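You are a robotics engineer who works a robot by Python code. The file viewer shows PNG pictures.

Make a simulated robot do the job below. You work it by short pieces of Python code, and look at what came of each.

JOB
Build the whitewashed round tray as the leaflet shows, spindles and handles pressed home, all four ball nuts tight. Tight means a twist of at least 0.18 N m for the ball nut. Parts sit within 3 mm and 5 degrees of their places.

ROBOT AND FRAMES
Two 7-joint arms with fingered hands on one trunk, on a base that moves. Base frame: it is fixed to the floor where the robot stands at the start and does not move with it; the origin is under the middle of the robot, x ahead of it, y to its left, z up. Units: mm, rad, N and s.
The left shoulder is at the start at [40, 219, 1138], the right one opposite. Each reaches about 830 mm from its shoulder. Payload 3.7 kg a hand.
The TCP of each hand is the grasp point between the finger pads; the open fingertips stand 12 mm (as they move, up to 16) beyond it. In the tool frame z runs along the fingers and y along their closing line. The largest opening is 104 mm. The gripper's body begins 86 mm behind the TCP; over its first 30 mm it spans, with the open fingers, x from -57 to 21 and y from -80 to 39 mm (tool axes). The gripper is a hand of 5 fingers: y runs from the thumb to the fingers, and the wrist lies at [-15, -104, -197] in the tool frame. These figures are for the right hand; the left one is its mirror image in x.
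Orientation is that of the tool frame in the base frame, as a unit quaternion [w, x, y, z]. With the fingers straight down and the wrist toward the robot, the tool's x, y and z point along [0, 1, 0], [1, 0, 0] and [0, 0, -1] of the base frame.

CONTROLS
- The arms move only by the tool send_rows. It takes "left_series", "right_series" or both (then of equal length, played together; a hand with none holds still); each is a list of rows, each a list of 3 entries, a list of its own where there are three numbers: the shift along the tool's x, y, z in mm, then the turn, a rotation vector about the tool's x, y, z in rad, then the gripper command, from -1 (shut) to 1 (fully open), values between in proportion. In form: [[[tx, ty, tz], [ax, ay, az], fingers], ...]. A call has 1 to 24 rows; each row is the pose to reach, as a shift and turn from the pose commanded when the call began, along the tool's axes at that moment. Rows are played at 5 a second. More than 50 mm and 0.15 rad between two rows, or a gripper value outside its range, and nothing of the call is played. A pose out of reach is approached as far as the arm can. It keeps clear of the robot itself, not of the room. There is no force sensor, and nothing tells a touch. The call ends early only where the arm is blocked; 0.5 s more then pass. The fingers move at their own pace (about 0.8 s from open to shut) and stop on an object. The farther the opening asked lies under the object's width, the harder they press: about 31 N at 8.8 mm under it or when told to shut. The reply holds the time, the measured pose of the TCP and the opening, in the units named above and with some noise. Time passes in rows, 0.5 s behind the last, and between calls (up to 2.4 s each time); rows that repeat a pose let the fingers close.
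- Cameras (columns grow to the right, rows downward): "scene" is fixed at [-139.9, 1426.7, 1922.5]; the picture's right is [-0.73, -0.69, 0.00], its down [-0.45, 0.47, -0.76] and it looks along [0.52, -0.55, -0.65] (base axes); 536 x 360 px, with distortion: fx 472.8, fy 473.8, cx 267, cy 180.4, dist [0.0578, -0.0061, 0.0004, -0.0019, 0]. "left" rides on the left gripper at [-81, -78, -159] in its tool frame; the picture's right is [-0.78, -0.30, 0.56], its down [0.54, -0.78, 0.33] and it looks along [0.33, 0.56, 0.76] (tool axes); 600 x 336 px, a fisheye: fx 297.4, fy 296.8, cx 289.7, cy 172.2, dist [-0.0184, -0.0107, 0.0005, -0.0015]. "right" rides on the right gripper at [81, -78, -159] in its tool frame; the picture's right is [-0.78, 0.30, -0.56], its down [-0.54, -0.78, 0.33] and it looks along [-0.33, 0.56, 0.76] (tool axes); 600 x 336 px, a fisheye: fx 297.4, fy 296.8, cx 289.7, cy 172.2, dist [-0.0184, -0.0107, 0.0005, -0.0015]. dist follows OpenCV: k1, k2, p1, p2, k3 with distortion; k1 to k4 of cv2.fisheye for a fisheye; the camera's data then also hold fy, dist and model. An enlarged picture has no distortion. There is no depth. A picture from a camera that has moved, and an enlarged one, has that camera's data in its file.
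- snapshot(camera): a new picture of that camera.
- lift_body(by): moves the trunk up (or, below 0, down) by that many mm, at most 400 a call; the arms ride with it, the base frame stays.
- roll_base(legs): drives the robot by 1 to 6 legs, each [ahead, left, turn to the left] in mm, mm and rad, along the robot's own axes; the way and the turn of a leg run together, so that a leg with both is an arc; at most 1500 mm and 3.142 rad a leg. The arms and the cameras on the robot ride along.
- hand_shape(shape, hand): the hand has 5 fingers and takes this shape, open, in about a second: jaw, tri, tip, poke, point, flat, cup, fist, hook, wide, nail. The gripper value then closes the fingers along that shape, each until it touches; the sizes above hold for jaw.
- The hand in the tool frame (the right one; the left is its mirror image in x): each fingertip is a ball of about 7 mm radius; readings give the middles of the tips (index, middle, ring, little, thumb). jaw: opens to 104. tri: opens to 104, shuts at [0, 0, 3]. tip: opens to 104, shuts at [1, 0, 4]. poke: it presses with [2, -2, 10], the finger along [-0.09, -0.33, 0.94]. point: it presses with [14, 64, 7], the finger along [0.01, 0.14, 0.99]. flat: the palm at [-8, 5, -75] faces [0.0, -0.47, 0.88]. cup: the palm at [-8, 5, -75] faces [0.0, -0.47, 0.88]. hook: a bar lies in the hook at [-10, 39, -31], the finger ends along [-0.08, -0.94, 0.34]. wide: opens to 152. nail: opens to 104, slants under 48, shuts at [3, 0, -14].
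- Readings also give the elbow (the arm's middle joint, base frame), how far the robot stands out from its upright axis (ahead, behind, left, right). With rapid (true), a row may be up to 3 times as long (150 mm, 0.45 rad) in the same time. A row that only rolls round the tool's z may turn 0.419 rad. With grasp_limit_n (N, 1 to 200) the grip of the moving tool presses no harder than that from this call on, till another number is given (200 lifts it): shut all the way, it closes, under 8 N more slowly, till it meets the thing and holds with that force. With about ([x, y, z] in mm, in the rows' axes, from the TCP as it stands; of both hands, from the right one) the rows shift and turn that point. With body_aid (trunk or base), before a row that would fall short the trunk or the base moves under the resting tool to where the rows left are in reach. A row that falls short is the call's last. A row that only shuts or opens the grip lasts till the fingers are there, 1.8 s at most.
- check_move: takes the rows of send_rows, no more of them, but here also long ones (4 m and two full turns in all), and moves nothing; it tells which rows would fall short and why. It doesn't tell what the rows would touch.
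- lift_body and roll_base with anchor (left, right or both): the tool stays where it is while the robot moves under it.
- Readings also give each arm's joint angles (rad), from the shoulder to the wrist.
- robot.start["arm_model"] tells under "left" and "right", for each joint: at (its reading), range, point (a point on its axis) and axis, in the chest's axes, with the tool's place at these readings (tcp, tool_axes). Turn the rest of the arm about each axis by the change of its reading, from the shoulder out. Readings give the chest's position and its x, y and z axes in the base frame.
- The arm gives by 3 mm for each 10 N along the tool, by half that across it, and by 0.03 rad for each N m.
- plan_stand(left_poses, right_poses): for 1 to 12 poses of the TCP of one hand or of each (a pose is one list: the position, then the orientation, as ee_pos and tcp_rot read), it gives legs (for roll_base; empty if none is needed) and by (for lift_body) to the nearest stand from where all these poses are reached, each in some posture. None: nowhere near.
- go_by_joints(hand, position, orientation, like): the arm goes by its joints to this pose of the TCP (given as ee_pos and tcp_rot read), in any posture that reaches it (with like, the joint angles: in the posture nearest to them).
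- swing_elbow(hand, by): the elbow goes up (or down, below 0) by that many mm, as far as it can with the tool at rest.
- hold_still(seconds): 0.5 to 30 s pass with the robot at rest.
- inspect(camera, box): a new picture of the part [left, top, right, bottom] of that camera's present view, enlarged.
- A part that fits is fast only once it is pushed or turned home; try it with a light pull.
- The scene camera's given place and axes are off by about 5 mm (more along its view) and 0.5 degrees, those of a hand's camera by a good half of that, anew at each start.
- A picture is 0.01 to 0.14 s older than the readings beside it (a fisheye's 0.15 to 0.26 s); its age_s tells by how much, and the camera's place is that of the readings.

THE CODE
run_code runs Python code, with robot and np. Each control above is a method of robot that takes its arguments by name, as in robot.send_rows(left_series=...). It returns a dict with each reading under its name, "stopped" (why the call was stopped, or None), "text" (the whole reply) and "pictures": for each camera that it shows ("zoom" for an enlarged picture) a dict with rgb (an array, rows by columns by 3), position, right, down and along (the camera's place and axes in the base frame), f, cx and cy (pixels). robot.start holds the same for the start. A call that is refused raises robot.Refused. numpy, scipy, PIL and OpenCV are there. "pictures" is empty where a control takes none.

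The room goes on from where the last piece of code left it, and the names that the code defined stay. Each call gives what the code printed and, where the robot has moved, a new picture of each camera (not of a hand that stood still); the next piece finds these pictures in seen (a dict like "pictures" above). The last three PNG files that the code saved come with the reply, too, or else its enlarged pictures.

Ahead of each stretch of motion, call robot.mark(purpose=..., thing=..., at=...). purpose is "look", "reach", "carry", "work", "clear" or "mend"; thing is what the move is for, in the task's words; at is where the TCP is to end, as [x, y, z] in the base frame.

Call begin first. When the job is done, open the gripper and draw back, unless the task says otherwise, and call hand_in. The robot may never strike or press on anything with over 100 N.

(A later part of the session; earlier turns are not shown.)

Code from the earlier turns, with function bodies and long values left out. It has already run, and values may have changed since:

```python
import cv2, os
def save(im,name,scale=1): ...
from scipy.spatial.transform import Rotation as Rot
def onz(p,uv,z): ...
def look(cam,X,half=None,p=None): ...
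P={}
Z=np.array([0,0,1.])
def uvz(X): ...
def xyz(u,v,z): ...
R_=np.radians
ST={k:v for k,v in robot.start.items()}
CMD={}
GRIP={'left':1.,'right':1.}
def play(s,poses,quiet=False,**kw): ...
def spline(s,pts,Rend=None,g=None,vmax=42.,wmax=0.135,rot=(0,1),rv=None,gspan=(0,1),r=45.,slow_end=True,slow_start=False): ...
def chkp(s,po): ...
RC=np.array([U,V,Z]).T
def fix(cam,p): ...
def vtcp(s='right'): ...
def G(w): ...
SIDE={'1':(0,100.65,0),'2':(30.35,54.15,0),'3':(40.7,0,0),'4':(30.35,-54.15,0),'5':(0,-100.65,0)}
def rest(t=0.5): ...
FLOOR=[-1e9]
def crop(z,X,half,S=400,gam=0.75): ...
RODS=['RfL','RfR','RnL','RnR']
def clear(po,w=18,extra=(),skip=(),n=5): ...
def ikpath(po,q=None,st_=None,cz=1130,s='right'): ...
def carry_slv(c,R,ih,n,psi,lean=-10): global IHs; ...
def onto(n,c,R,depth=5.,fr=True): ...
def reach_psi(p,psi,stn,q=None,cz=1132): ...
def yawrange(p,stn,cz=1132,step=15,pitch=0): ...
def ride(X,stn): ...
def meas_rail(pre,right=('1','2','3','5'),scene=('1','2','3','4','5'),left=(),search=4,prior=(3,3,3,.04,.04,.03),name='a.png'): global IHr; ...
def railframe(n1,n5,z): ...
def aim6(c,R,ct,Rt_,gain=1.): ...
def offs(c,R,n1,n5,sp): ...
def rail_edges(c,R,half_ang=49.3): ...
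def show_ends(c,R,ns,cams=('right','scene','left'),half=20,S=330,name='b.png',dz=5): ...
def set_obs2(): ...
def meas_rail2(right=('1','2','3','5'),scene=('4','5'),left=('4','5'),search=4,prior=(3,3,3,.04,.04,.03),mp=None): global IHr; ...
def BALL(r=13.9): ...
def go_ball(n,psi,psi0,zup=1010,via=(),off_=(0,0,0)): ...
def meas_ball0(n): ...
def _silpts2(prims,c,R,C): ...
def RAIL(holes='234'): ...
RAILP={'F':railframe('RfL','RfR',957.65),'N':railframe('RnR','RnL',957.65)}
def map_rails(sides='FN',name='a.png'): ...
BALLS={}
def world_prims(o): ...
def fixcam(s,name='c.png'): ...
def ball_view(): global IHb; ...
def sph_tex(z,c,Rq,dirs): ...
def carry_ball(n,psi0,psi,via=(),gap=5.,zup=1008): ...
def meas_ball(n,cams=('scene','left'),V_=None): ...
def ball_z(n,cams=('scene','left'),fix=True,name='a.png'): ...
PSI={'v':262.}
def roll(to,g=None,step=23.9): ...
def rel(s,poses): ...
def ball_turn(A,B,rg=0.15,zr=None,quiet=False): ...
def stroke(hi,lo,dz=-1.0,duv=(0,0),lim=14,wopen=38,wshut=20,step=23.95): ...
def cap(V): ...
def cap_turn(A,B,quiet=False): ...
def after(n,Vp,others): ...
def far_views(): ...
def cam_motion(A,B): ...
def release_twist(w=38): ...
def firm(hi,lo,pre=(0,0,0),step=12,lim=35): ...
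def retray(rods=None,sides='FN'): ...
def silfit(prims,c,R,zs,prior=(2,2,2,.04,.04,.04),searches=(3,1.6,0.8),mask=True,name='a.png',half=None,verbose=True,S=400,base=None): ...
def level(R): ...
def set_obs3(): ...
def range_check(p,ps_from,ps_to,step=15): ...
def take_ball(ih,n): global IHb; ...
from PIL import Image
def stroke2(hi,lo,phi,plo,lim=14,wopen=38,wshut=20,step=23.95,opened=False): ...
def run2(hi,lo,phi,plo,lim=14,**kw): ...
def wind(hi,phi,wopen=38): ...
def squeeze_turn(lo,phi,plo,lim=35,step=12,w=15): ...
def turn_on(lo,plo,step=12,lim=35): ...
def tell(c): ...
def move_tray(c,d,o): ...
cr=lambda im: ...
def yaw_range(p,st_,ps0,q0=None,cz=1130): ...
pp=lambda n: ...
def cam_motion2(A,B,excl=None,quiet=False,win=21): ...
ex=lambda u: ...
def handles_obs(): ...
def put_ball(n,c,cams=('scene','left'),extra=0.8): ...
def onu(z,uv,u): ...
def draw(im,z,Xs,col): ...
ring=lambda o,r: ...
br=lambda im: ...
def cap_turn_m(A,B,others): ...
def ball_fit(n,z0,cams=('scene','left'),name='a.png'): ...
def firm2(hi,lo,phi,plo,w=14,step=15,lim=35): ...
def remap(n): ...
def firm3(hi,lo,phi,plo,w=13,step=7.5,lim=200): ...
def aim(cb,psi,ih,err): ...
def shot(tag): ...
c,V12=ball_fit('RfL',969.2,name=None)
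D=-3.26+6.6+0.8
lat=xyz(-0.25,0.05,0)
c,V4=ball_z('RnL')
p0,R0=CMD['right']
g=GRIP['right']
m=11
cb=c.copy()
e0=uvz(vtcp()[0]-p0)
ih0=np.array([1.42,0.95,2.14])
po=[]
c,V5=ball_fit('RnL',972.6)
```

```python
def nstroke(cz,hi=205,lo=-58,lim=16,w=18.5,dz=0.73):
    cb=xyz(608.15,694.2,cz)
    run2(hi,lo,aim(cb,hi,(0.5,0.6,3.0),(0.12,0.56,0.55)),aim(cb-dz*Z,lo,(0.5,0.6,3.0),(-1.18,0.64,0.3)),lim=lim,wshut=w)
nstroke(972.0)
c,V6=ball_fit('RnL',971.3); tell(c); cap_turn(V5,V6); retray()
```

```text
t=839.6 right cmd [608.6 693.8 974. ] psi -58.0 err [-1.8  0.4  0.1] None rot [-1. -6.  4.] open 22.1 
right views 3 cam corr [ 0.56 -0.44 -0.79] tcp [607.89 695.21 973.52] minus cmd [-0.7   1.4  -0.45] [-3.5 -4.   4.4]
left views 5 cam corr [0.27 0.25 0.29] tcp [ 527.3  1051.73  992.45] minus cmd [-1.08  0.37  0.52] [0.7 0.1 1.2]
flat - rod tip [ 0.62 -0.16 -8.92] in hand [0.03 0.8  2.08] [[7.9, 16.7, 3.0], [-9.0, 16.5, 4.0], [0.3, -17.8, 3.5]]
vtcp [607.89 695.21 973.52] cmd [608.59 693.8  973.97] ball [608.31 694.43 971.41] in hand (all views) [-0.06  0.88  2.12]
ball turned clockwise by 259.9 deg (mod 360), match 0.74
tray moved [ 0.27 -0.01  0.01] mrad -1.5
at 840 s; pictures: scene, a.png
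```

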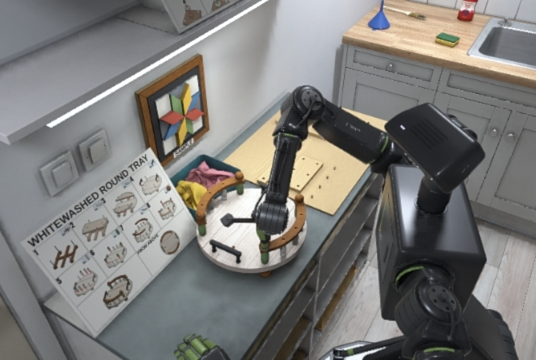

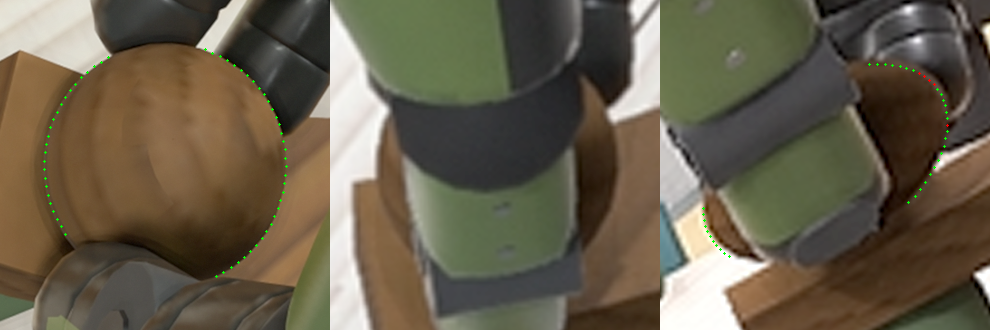

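```python
nstroke(971.5)
c,V7=ball_fit('RnL',970.8); tell(c); t=cap_turn(V6,V7); assert t>240
nstroke(970.8)
c,V8=ball_fit('RnL',970.1); tell(c); cap_turn(V7,V8); retray()
```

```text
t=847.9 right cmd [608.6 693.8 973.5] psi -58.0 err [-0.8  0.5  1.6] None rot [ 7. -7.  2.] open 22.3 
right views 3 cam corr [ 0.77 -0.69 -0.39] tcp [607.71 694.2  974.88] minus cmd [-0.87  0.39  1.41] [-0.4 -0.4  3.6]
left views 4 cam corr [0.76 0.57 0.19] tcp [ 527.84 1051.57  992.49] minus cmd [-0.53  0.2   0.56] [0.8 0.2 0.2]
flat - rod tip [ 0.07 -0.34 -8.82] in hand [ 1.07 -0.52  2.28] [[7.9, 17.0, 3.2], [-8.8, 15.6, 2.7], [-0.1, -19.7, 2.0]]
vtcp [607.71 694.2  974.88] cmd [608.59 693.8  973.47] ball [608.18 694.39 971.51] in hand (all views) [0.5  0.08 3.38]
ball turned clockwise by 262.0 deg (mod 360), match 0.66
t=856.3 right cmd [608.6 693.8 972.8] psi -58.0 err [-1.3  0.3  1. ] None rot [ 1. -4. -4.] open 21.9 
right views 3 cam corr [ 0.93 -0.19 -0.52] tcp [608.15 694.28 973.24] minus cmd [-0.44  0.47  0.47] [ 1.  -2.5 -1.1]
left views 5 cam corr [0.92 0.65 0.31] tcp [ 528.03 1051.76  992.62] minus cmd [-0.34  0.4   0.7 ] [1.  0.2 0.2]
flat - rod tip [ 0.38 -0.3  -9.88] in hand [ 0.71 -0.27  2.27] [[7.8, 15.6, 3.6], [-9.1, 16.0, 3.4], [1.0, -19.4, 3.1]]
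vtcp [608.15 694.28 973.24] cmd [608.59 693.8  972.77] ball [608.49 694.43 970.45] in hand (all views) [0.36 0.04 2.79]
ball turned clockwise by 259.9 deg (mod 360), match 0.82
tray moved [ 0.   -0.01  0.01] mrad -0.0
at 857 s; pictures: scene, a.png
```

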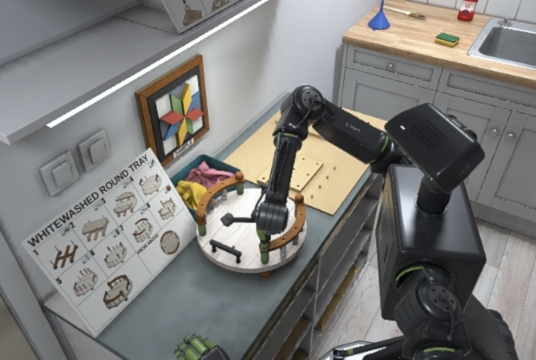

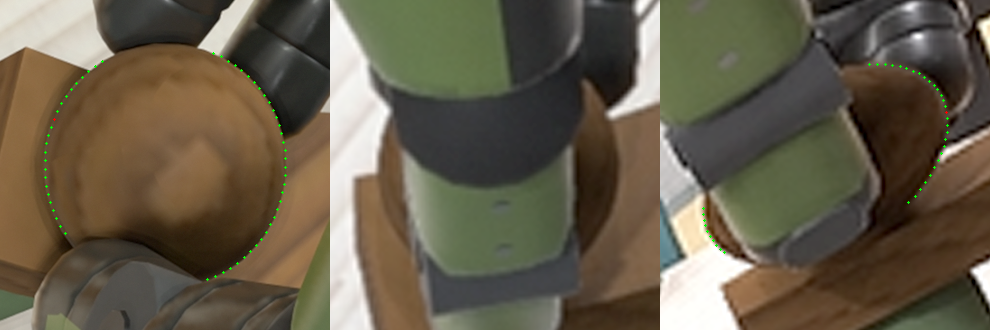

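```python
nstroke(970.3,lim=20,w=18)
c,V9=ball_fit('RnL',969.7); tell(c); cap_turn(V8,V9); retray()
```

```text
t=864.6 right cmd [608.6 693.8 972.3] psi -58.0 err [-1.5  0.3  1.1] None rot [-4. -3. -4.] open 23.0 
right views 3 cam corr [-0.01 -0.46 -0.46] tcp [607.84 694.55 973.13] minus cmd [-0.75  0.74  0.86] [-2.7 -1.7 -1.9]
left views 5 cam corr [0.82 0.77 0.32] tcp [ 528.11 1052.04  992.41] minus cmd [-0.27  0.67  0.48] [0.8 0.2 0.3]
flat - rod tip [  0.28  -0.26 -10.47] in hand [ 0.83 -0.04  2.63] [[9.2, 16.6, 2.5], [-9.4, 16.2, 3.5], [-0.6, -18.8, 3.3]]
vtcp [607.84 694.55 973.13] cmd [608.59 693.8  972.27] ball [608.4  694.47 969.86] in hand (all views) [0.44 0.35 3.27]
ball turned clockwise by 261.4 deg (mod 360), match 0.78
tray moved [ 0.   -0.01  0.01] mrad 0.1
at 865 s; pictures: scene, a.png
```

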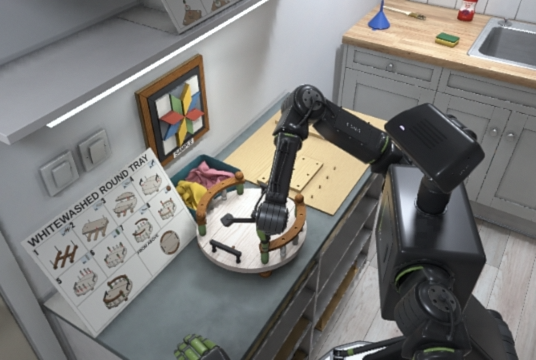

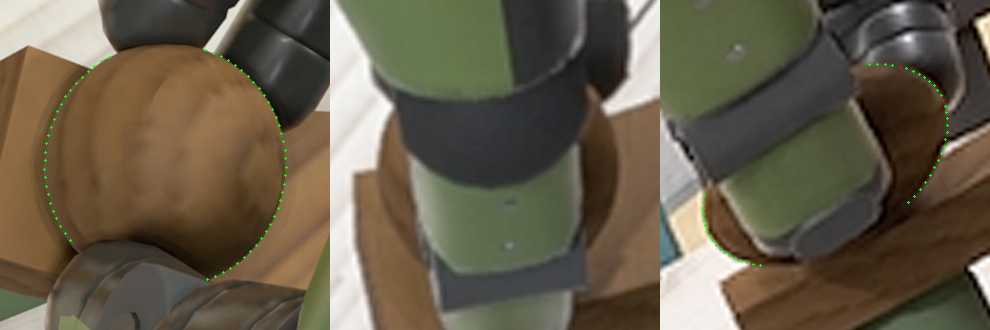

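```python
cb=xyz(608.35,694.4,969.85); hi,lo=160,-58
po=stroke2(hi,lo,aim(cb,hi,(0.2,1.0,2.7),(-0.1,0.58,0.55)),aim(cb-0.55*Z,lo,(0.2,1.0,2.7),(-0.8,0.7,0.5)),wshut=14,step=15.6)
k=[i for i,q in enumerate(po) if q[2]==G(14)][0]
play('right',po[:k],quiet=True); play('right',po[k:]+[po[-1],(po[-1][0],po[-1][1],G(38))],grasp_limit_n=200); PSI['v']=lo; rest()
remap('RnL'); c,V10=ball_fit('RnL',969.3); tell(c); cap_turn(V9,V10)
save(np.hstack([br(crop(v[1],v[0],20,300)) for v in(V9,V10)]),'d.png')
```

```text
t=873.6 right cmd [608.5 694.4 971.5] psi -58.0 err [-1.3  0.2  0.9] None rot [0. 0. 0.] open 39.6 
tray moved [0.02 0.01 0.01] mrad -0.2
tray moved [ 0.01 -0.    0.01] mrad -0.1
right views 3 cam corr [ 0.97 -0.69 -0.45] tcp [607.6  694.56 972.05] minus cmd [-0.85  0.12  0.55] [1.8 1.9 2.1]
left views 5 cam corr [0.98 0.84 0.41] tcp [ 528.17 1051.86  992.68] minus cmd [-0.2   0.5   0.76] [1.  0.4 0.1]
flat - rod tip [  0.01   0.08 -10.85] in hand [ 0.94 -0.19  2.12] [[8.7, 25.9, 2.7], [-9.3, 26.4, 3.9], [-1.9, -26.7, 3.3]]
vtcp [607.6  694.56 972.05] cmd [608.45 694.44 971.5 ] ball [608.17 694.83 969.48] in hand (all views) [0.63 0.08 2.57]
ball turned clockwise by 203.0 deg (mod 360), match 0.54
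at 874 s; pictures: scene, right, a.png, d.png
```

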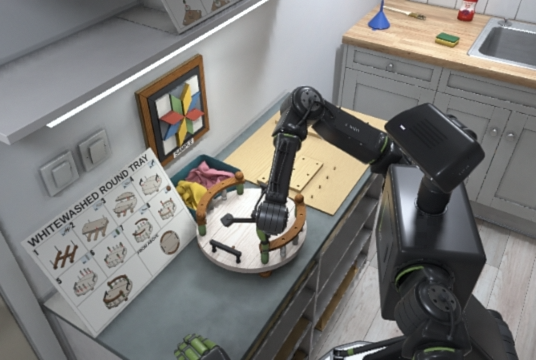

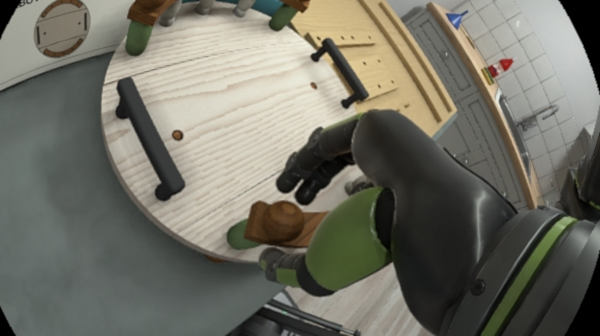

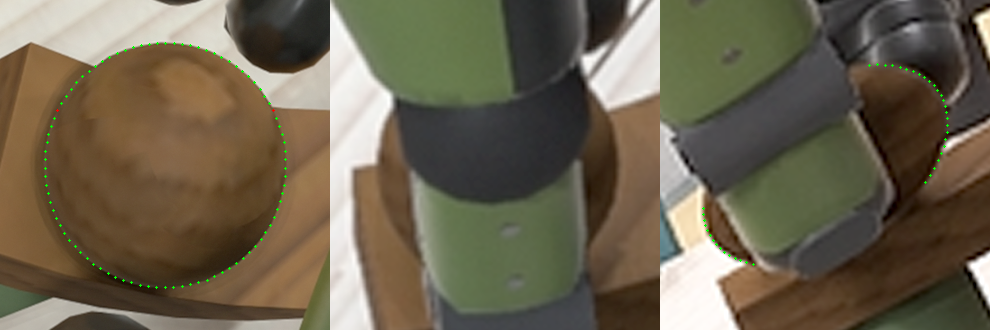

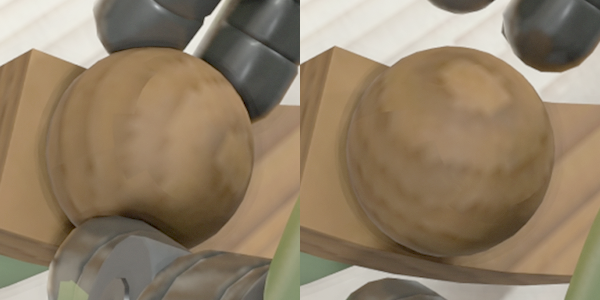

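```python
err=(-0.85,0.3,0.55); ih=(0.1,1.0,2.6); cb=xyz(608.25,694.65,969.4)
firm3(12,-58,aim(cb,12,ih,err),aim(cb-0.15*Z,-58,ih,err),w=13,step=10)
remap('RnL'); c,V11=ball_fit('RnL',969.3); tell(c); cap_turn(V10,V11)
save(np.hstack([br(crop(v[1],v[0],20,300)) for v in(V10,V11)]),'d.png')
```

```text
t=878.8 right cmd [608.5 695.1 971.3] psi -58.0 err [-0.  -1.9  0.4] None rot [-2.  2.  7.] open 37.5 
tray moved [2.86 1.55 0.01] mrad -21.7
tray moved [ 0.03 -0.03  0.01] mrad -0.3
right views 2 cam corr [-0.81  0.68  0.58] tcp [608.22 695.37 971.68] minus cmd [-0.26  0.22  0.38] [-2.6  2.2  7. ]
left views 5 cam corr [0.62 0.65 0.4 ] tcp [ 527.81 1051.78  992.72] minus cmd [-0.57  0.42  0.79] [1.1 0.2 0.7]
flat - rod tip [  0.01  -0.13 -11.2 ] in hand [ 1.06 -2.69  0.6 ] [[9.1, 25.7, 4.3], [-9.3, 26.4, 3.9], [0.2, -28.4, 3.9]]
vtcp [608.22 695.37 971.68] cmd [608.49 695.15 971.3 ] ball [613.23 698.47 969.13] in hand (all views) [5.9  0.07 2.53]
ball turned clockwise by 274.1 deg (mod 360), match 0.22
at 879 s; pictures: scene, a.png, d.png
```

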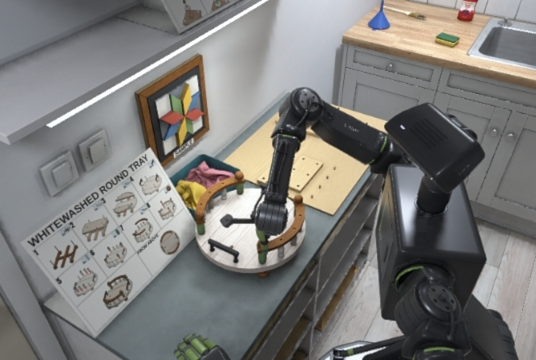

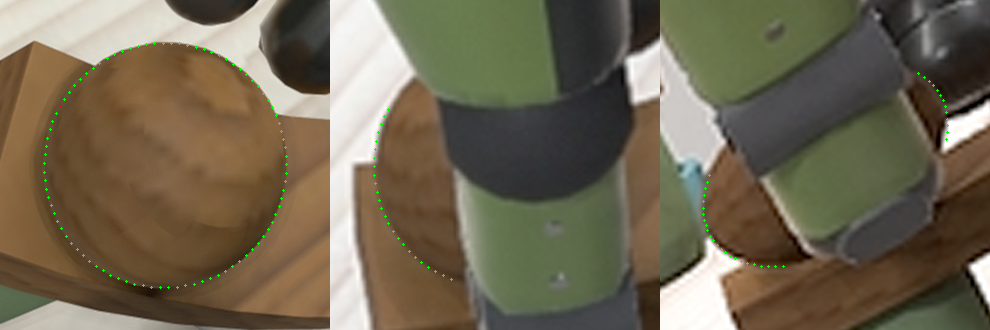

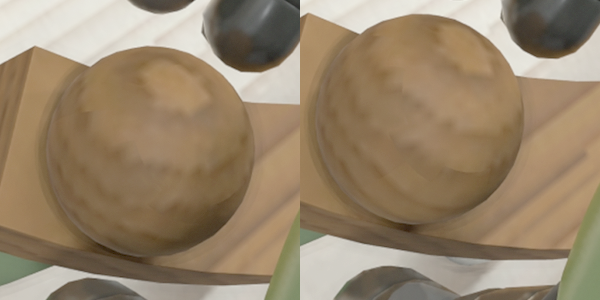

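```python
p,Rt=vtcp(); IHb=Rt.T@(c-p); V11=ball_view(); print(IHb); cap_turn(V10,V11)
print({k:uvz(P[k]).round(1) for k in RODS},'centre',uvz(np.mean([P[n] for n in RODS],0)).round(1),'angle',np.degrees(np.arctan2(*uvz(P['RfR']-P['RnR'])[1::-1])).round(1))
save(np.hstack([br(crop(v[1],v[0],20,300)) for v in(V10,V11)]),'d.png')
```

```text
[ 6.46 -0.39  1.67]
ball turned clockwise by 30.5 deg (mod 360), match 0.77
{'RfL': array([821.6, 699.7, 968. ]), 'RfR': array([822.7, 498.3, 967.9]), 'RnL': array([613.2, 698.6, 968. ]), 'RnR': array([614.3, 497.2, 968. ])} centre [717.9 598.5 968. ] angle 0.3
at 879 s; pictures: d.png
```

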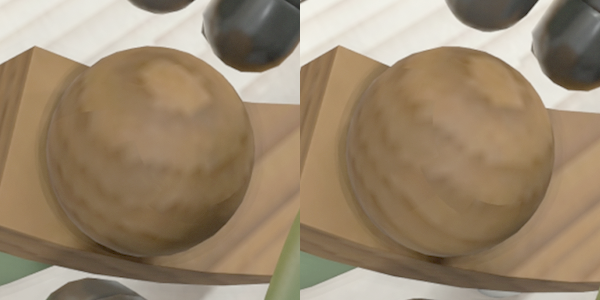

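```python
err=(-0.7,0.3,0.45); ih=(-0.4,1.2,2.5); cb=np.r_[c[:2],969.25]
firm3(-18,-58,aim(cb,-18,ih,err),aim(cb,-58,ih,err),w=13,step=8)
remap('RnL'); p,Rt=vtcp(); fixcam('right',None); p,Rt=vtcp(); IHb=Rt.T@(BALLS['RnL']-p); c,V12=ball_fit('RnL',969.3); tell(c); cap_turn(V11,V12)
save(np.hstack([br(crop(v[1],v[0],20,300)) for v in(V11,V12)]),'d.png')
```

```text
Traceback (most recent call last):
  File "code315", line 2, in <module>
    firm3(-18,-58,aim(cb,-18,ih,err),aim(cb,-58,ih,err),w=13,step=8)
    ~~~~~^^^^^^^^^^^^^^^^^^^^^^^^^^^^^^^^^^^^^^^^^^^^^^^^^^^^^^^^^^^
  File "code297", line 4, in firm3
    play('right',po,grasp_limit_n=lim); PSI['v']=lo; rest()
    ~~~~^^^^^^^^^^^^^^^^^^^^^^^^^^^^^^
  File "code21", line 39, in play
    r=upd(robot.send_rows(**{s+'_series':rel(s,ch)},**kw)); CMD[s]=(ch[-1][0].copy(),ch[-1][1].copy()); GRIP[s]=ch[-1][2]
          ~~~~~~~~~~~~~~~^^^^^^^^^^^^^^^^^^^^^^^^^^^^^^^^
Refused: row 1 steps farther than a row can; nothing moved
at 879 s; pictures: scene
```

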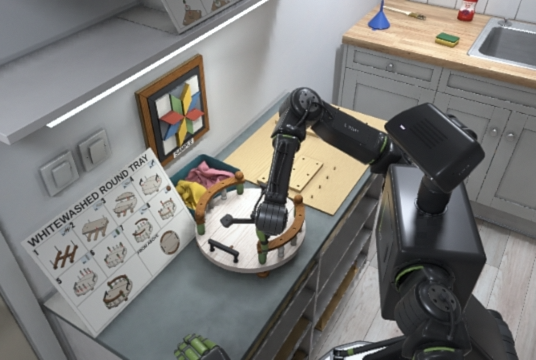

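```python
p0,R0=CMD['right']; A=xyz(*aim(cb,-18,ih,err)); B=xyz(*aim(cb,-58,ih,err)); Rz=lambda d:R0@Rot.from_rotvec([0,0,-R_(d)]).as_matrix()
po=[(p0+(A-p0)*min(1,k/3),Rz(8*k),G(38)) for k in range(1,6)]+[(A,Rz(40),G(13))]*2+[(A+(B-A)*k/5,Rz(40-8*k),G(13)) for k in range(1,6)]+[(B,R0,G(13)),(B,R0,G(38))]
play('right',po,grasp_limit_n=200); rest()
remap('RnL'); fixcam('right',None); p,Rt=vtcp(); IHb=Rt.T@(BALLS['RnL']-p); c,V12=ball_fit('RnL',969.3); tell(c); cap_turn(V11,V12)
save(np.hstack([br(crop(v[1],v[0],20,300)) for v in(V11,V12)]),'d.png')
```

```text
t=884.1 right cmd [613.6 699.4 971.3] psi -58.0 err [ 1.  -0.1  0.6] None rot [-2. -0.  4.] open 36.4 
tray moved [2.79 2.27 0.01] mrad -24.5
tray moved [0.01 0.03 0.01] mrad -0.2
right views 2 cam corr [-1.02 -0.14  0.31] tcp [613.32 700.02 972.29] minus cmd [-0.31  0.63  0.99] [-2.8  0.9  5.5]
right views 2 cam corr [-1.02 -0.12  0.34] tcp [613.32 700.04 972.32] minus cmd [-0.31  0.65  1.02] [-2.8  0.9  5.6]
left views 5 cam corr [0.85 0.45 0.55] tcp [ 528.   1051.6   992.77] minus cmd [-0.38  0.24  0.84] [1.3 0.7 0.8]
flat - rod tip [  0.1   -0.12 -11.16] in hand [ 6.84 -0.48  2.16] [[7.7, 25.8, 4.0], [-8.0, 26.5, 4.2], [-0.1, -25.6, 3.3]]
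vtcp [613.32 700.04 972.32] cmd [613.63 699.4  971.3 ] ball [618.62 703.33 969.17] in hand (all views) [6.25 0.05 3.13]
ball turned clockwise by 1.7 deg (mod 360), match 1.00
at 885 s; pictures: scene, right, a.png, d.png
```

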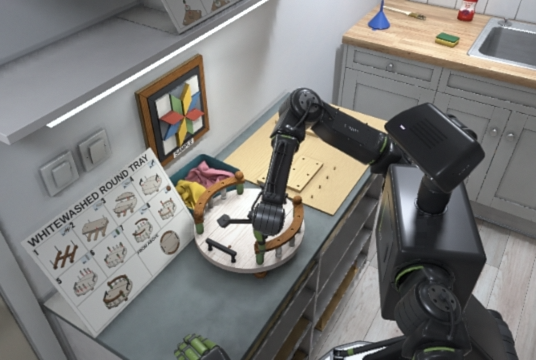

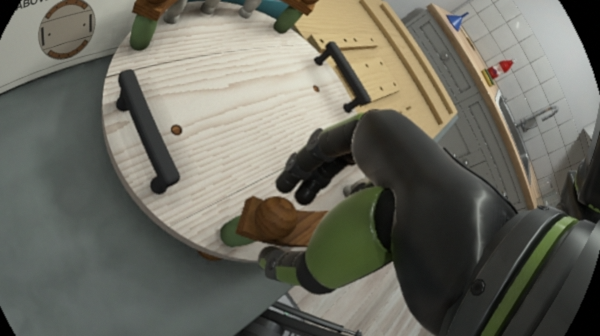

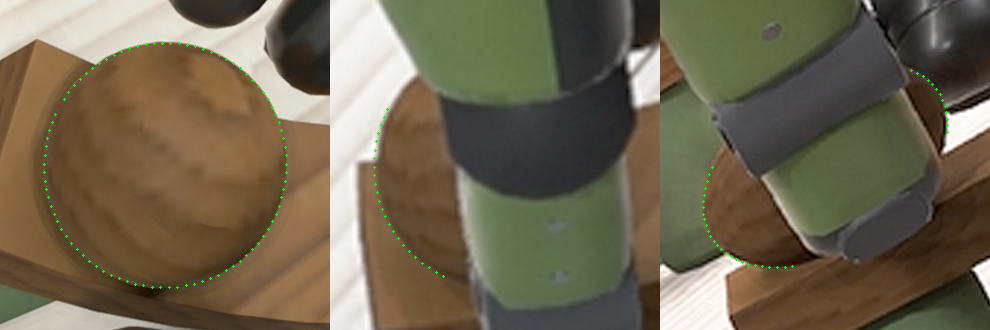

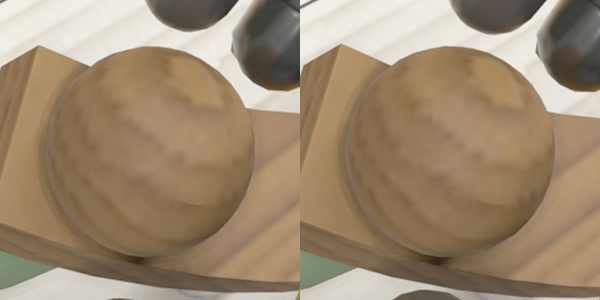

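```python
p0=CMD['right'][0]; end=xyz(530,560,1090); robot.mark(purpose='clear',thing='ball nut',at=[float(x) for x in end])
po=spline('right',[np.r_[p0[:2],1050],end],rv=R_(30)*Z,r=45,slow_start=True,rot=(0.25,1),g=1.0,gspan=(0.1,0.8))
clear(po[2:],w=60); ikpath(po); assert chkp('right',po); play('right',po); PSI['v']=-28; rest()
s=robot.inspect(camera='scene',box=[185,165,320,285]); Image.fromarray(s['pictures']['zoom']['rgb']).resize((1072,int(1072*s['pictures']['zoom']['rgb'].shape[0]/s['pictures']['zoom']['rgb'].shape[1])),Image.BICUBIC).save('/tmp/a.png')
s=robot.inspect(camera='left',box=[425,0,595,130]); Image.fromarray(s['pictures']['zoom']['rgb']).save('/tmp/b.png')
s0=robot.start['pictures']['scene']['rgb']; s1=robot.snapshot(camera='scene')['pictures']['scene']['rgb']
save(np.hstack([s0,s1]),'d.png')
```

```text
closest: [((37, 0), ('thumb', 'ballRnL')), ((40, 0), ('index', 'ballRnL'))]
ik: worst err 0 least margin (0.12, 3, 8)
9 rows: every row is in reach
t=886.9 right cmd [ 530.  560. 1090.] psi -28.0 err [-2.1  0.1  0.8] None rot [-1. -3.  7.] open 103.1
at 887 s; pictures: scene, right, a.png, b.png, d.png
```

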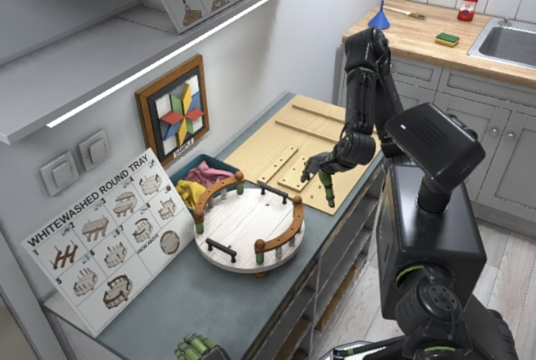

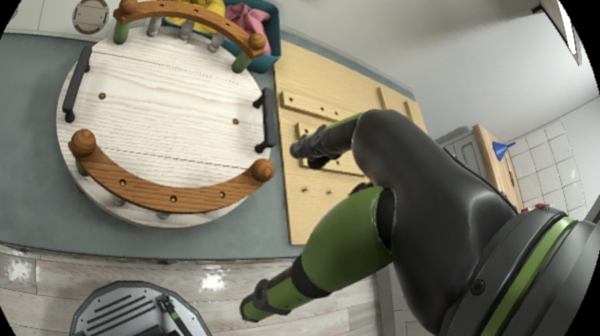

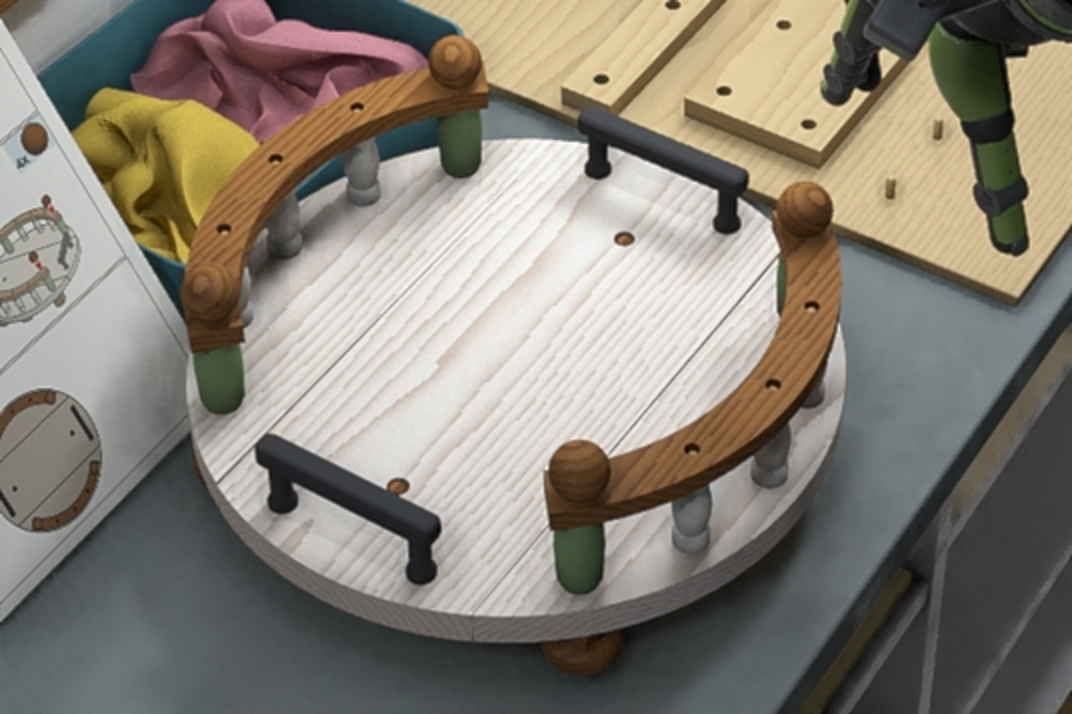

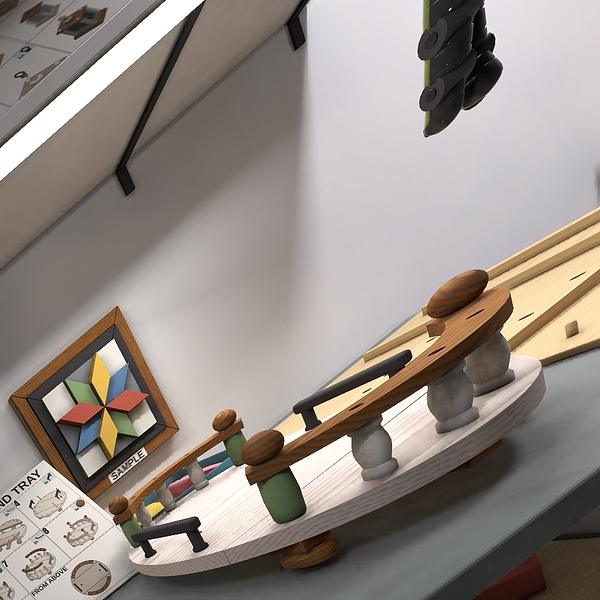

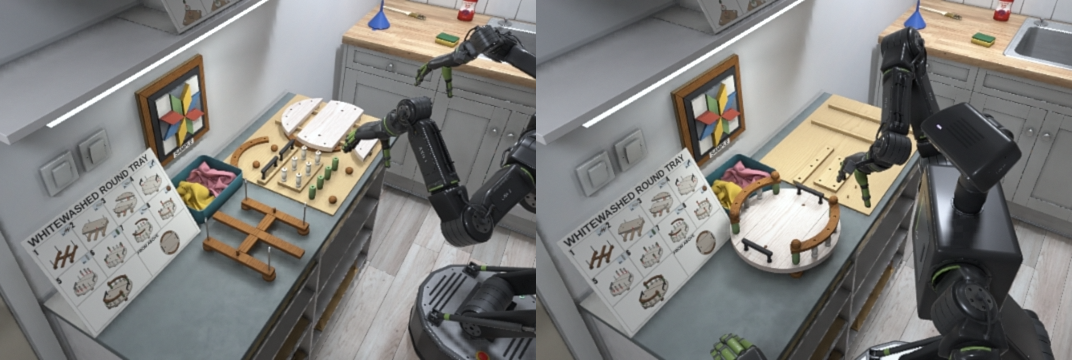

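```python
retray(); fixcam('right',None); fixcam('left',None); FLOOR[0]=-1e9
for n in RODS:
    c0=np.r_[P[n][:2],969.3]; zs=[z for z in(look('right',c0,half=30),look('scene',c0),look('left',c0)) if z is not None]
    c2,_=silfit(BALL(13.85),c0,RC,zs,prior=(1.5,1.5,1.5,1e-4,1e-4,1e-4),mask=True,name=None,searches=(1.2,0.7),verbose=0); print(n,uvz(c2).round(2),len(zs))
for s in 'FN':
    c0,R0=RAILP[s]; zs=[z for z in [look(k,c0+R0@np.array(SIDE[j],float)*0.8) for j in'15' for k in('scene','right')] if z is not None]
    c2,R2=silfit(RAIL('234'),c0,R0,zs,prior=(2,2,2,.02,.02,.02),searches=(1.5,0.8),name=None,verbose=0,mask=True); print('rail',s,uvz(c2).round(2),'tilt mrad',(uvz(R2[:,2])*1000)[:2].round(1))
print('tray centre',uvz(np.mean([P[n] for n in RODS],0)).round(1),'angle',np.degrees(np.arctan2(*uvz(P['RfR']-P['RnR'])[1::-1])).round(1))
zz=fix('scene',robot.start['pictures']['scene']); print('rod tips at start',[uvz(onz(zz,np.array(u,float),968)).round() for u in[(245.3,179.5),(205.5,218),(269,247),(306,207)]])
up=lambda im:cv2.cvtColor(cv2.resize(im,None,fx=4,fy=4,interpolation=cv2.INTER_CUBIC),cv2.COLOR_RGB2GRAY); g0,g1=up(s0),up(s1)
for nm,uv,h in[('basket',(204,156),903),('cloth',(205,164),900),('cloth',(183,183),900),('leaflet',(120,290),880),('leaflet',(150,207),950),('board',(331,213),849),('sample',(176,112),1050)]:
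    q,ok,e=cv2.calcOpticalFlowPyrLK(g0,g1,np.array([[np.array(uv)*4+1.5]],np.float32),None,winSize=(41,41),maxLevel=3); q=(q[0,0]-1.5)/4
    print(nm,uvz(onz(zz,q,h)-onz(zz,np.array(uv,float),h)).round(1)[:2])
s=robot.inspect(camera='right',box=[50,0,290,235]); Image.fromarray(s['pictures']['zoom']['rgb']).save('/tmp/a.png')
s=robot.inspect(camera='scene',box=[15,140,205,340]); Image.fromarray(s['pictures']['zoom']['rgb']).save('/tmp/b.png')
```

```text
tray moved [-0.02  0.01  0.01] mrad 0.1
right views 9 cam corr [ 1.35 -0.48  0.36] tcp [ 529.22  559.64 1090.56] minus cmd [-0.78 -0.36  0.56] [0.2 0.9 2. ]
left views 5 cam corr [ 0.85  0.02 -0.21] tcp [ 527.38 1051.09  992.9 ] minus cmd [-1.   -0.27  0.97] [ 0.8 -0.1  0.9]
RfL [826.87 699.32 969.12] 3
RfR [822.85 498.28 969.27] 3
RnL [618.58 703.3  969.2 ] 3
RnR [614.58 502.48 969.54] 2
rail F [825.36 597.94 957.25] tilt mrad [ 0.5 -0.2]
rail N [616.65 601.89 956.96] tilt mrad [ 8.  -1.7]
tray centre [720.7 600.8 968. ] angle -1.1
rod tips at start [array([796., 503., 968.]), array([800., 700., 968.]), array([592., 700., 968.]), array([580., 514., 968.])]
basket [ 5.6 -3.1]
cloth [ 4.3 -1.5]
cloth [ 7.9 -2.1]
leaflet [ 0.1 -0. ]
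leaflet [0. 0.]
board [-0.1 -0.2]
sample [-0.  0.]
at 887 s; pictures: a.png, b.png
```

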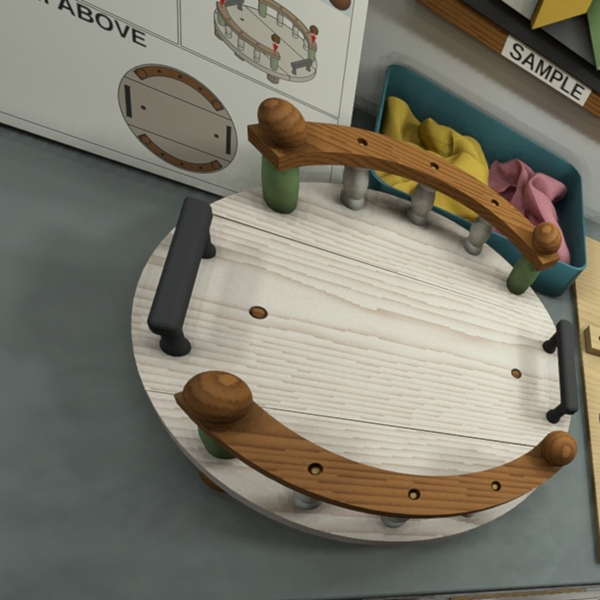

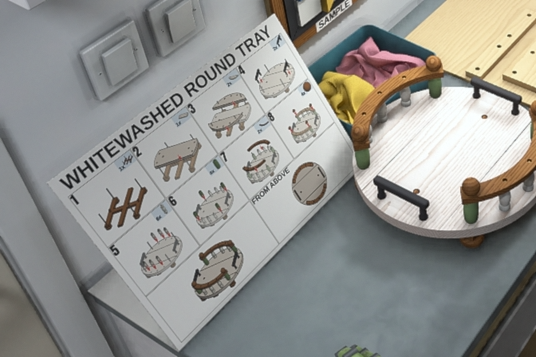

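```python
ims=[]
for n in RODS:
    c0=np.r_[P[n][:2],969.3]; Zs={k:look(k,c0,half=30) if k!='scene' else look(k,c0) for k in('right','scene','left')}; out=[]
    for ks in(('right','scene'),('right','left'),('scene','left'),('right','scene','left')):
        if any(Zs[k] is None for k in ks): out.append(None); continue
        c2,_=silfit(BALL(13.85),c0,RC,[Zs[k] for k in ks],prior=(0.4,0.4,1.5,1e-4,1e-4,1e-4),mask=False,name='a.png' if n=='RnR' else None,searches=(1.2,0.7),verbose=0,S=400); out.append(uvz(c2-c0).round(2).tolist())
    print(n,out)
    ims.append(np.hstack([br(crop(Zs[k],c0-6*Z,26,220)) if Zs[k] is not None else np.zeros((220,220,3),np.uint8) for k in Zs]))
save(np.vstack([np.hstack(ims[:2]),np.hstack(ims[2:])]),'b.png')
```

```text
RfL [[0.31, -0.11, -0.54], [0.03, -0.13, -0.32], [0.25, -0.21, -0.29], [0.14, -0.14, -0.34]]
RfR [[0.08, 0.06, -0.23], [-0.11, 0.18, -0.17], [0.2, -0.14, -0.15], [0.0, 0.09, -0.16]]
RnL [[0.08, -0.16, -0.18], [0.15, -0.17, -0.24], [0.01, -0.06, -0.2], [0.12, -0.16, -0.23]]
RnR [[0.06, 0.22, 0.02], None, None, None]
at 887 s; pictures: a.png, b.png
```

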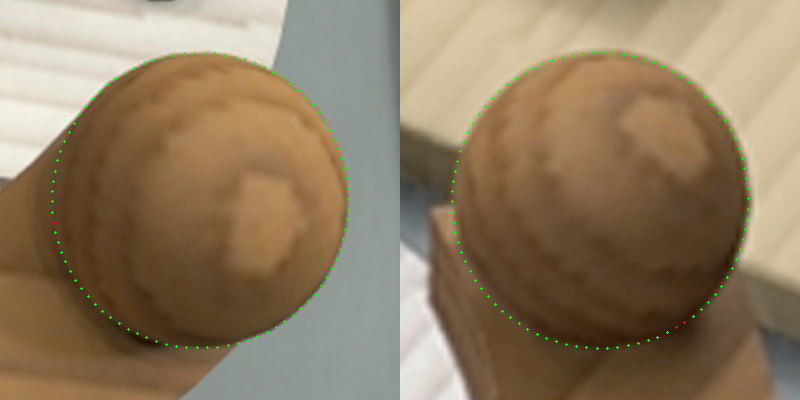

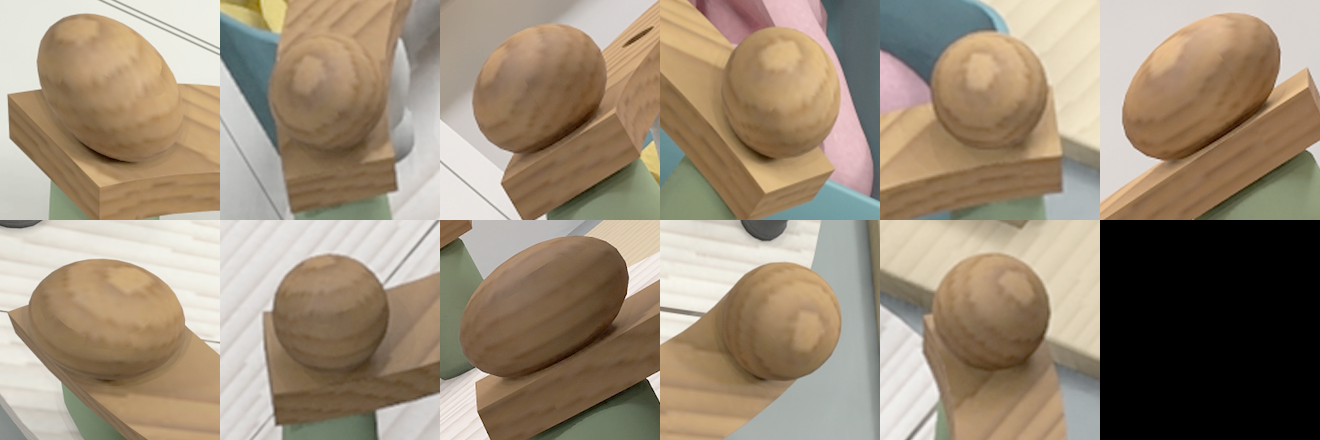

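Request:
hand_in()

```text
Handed in.
```

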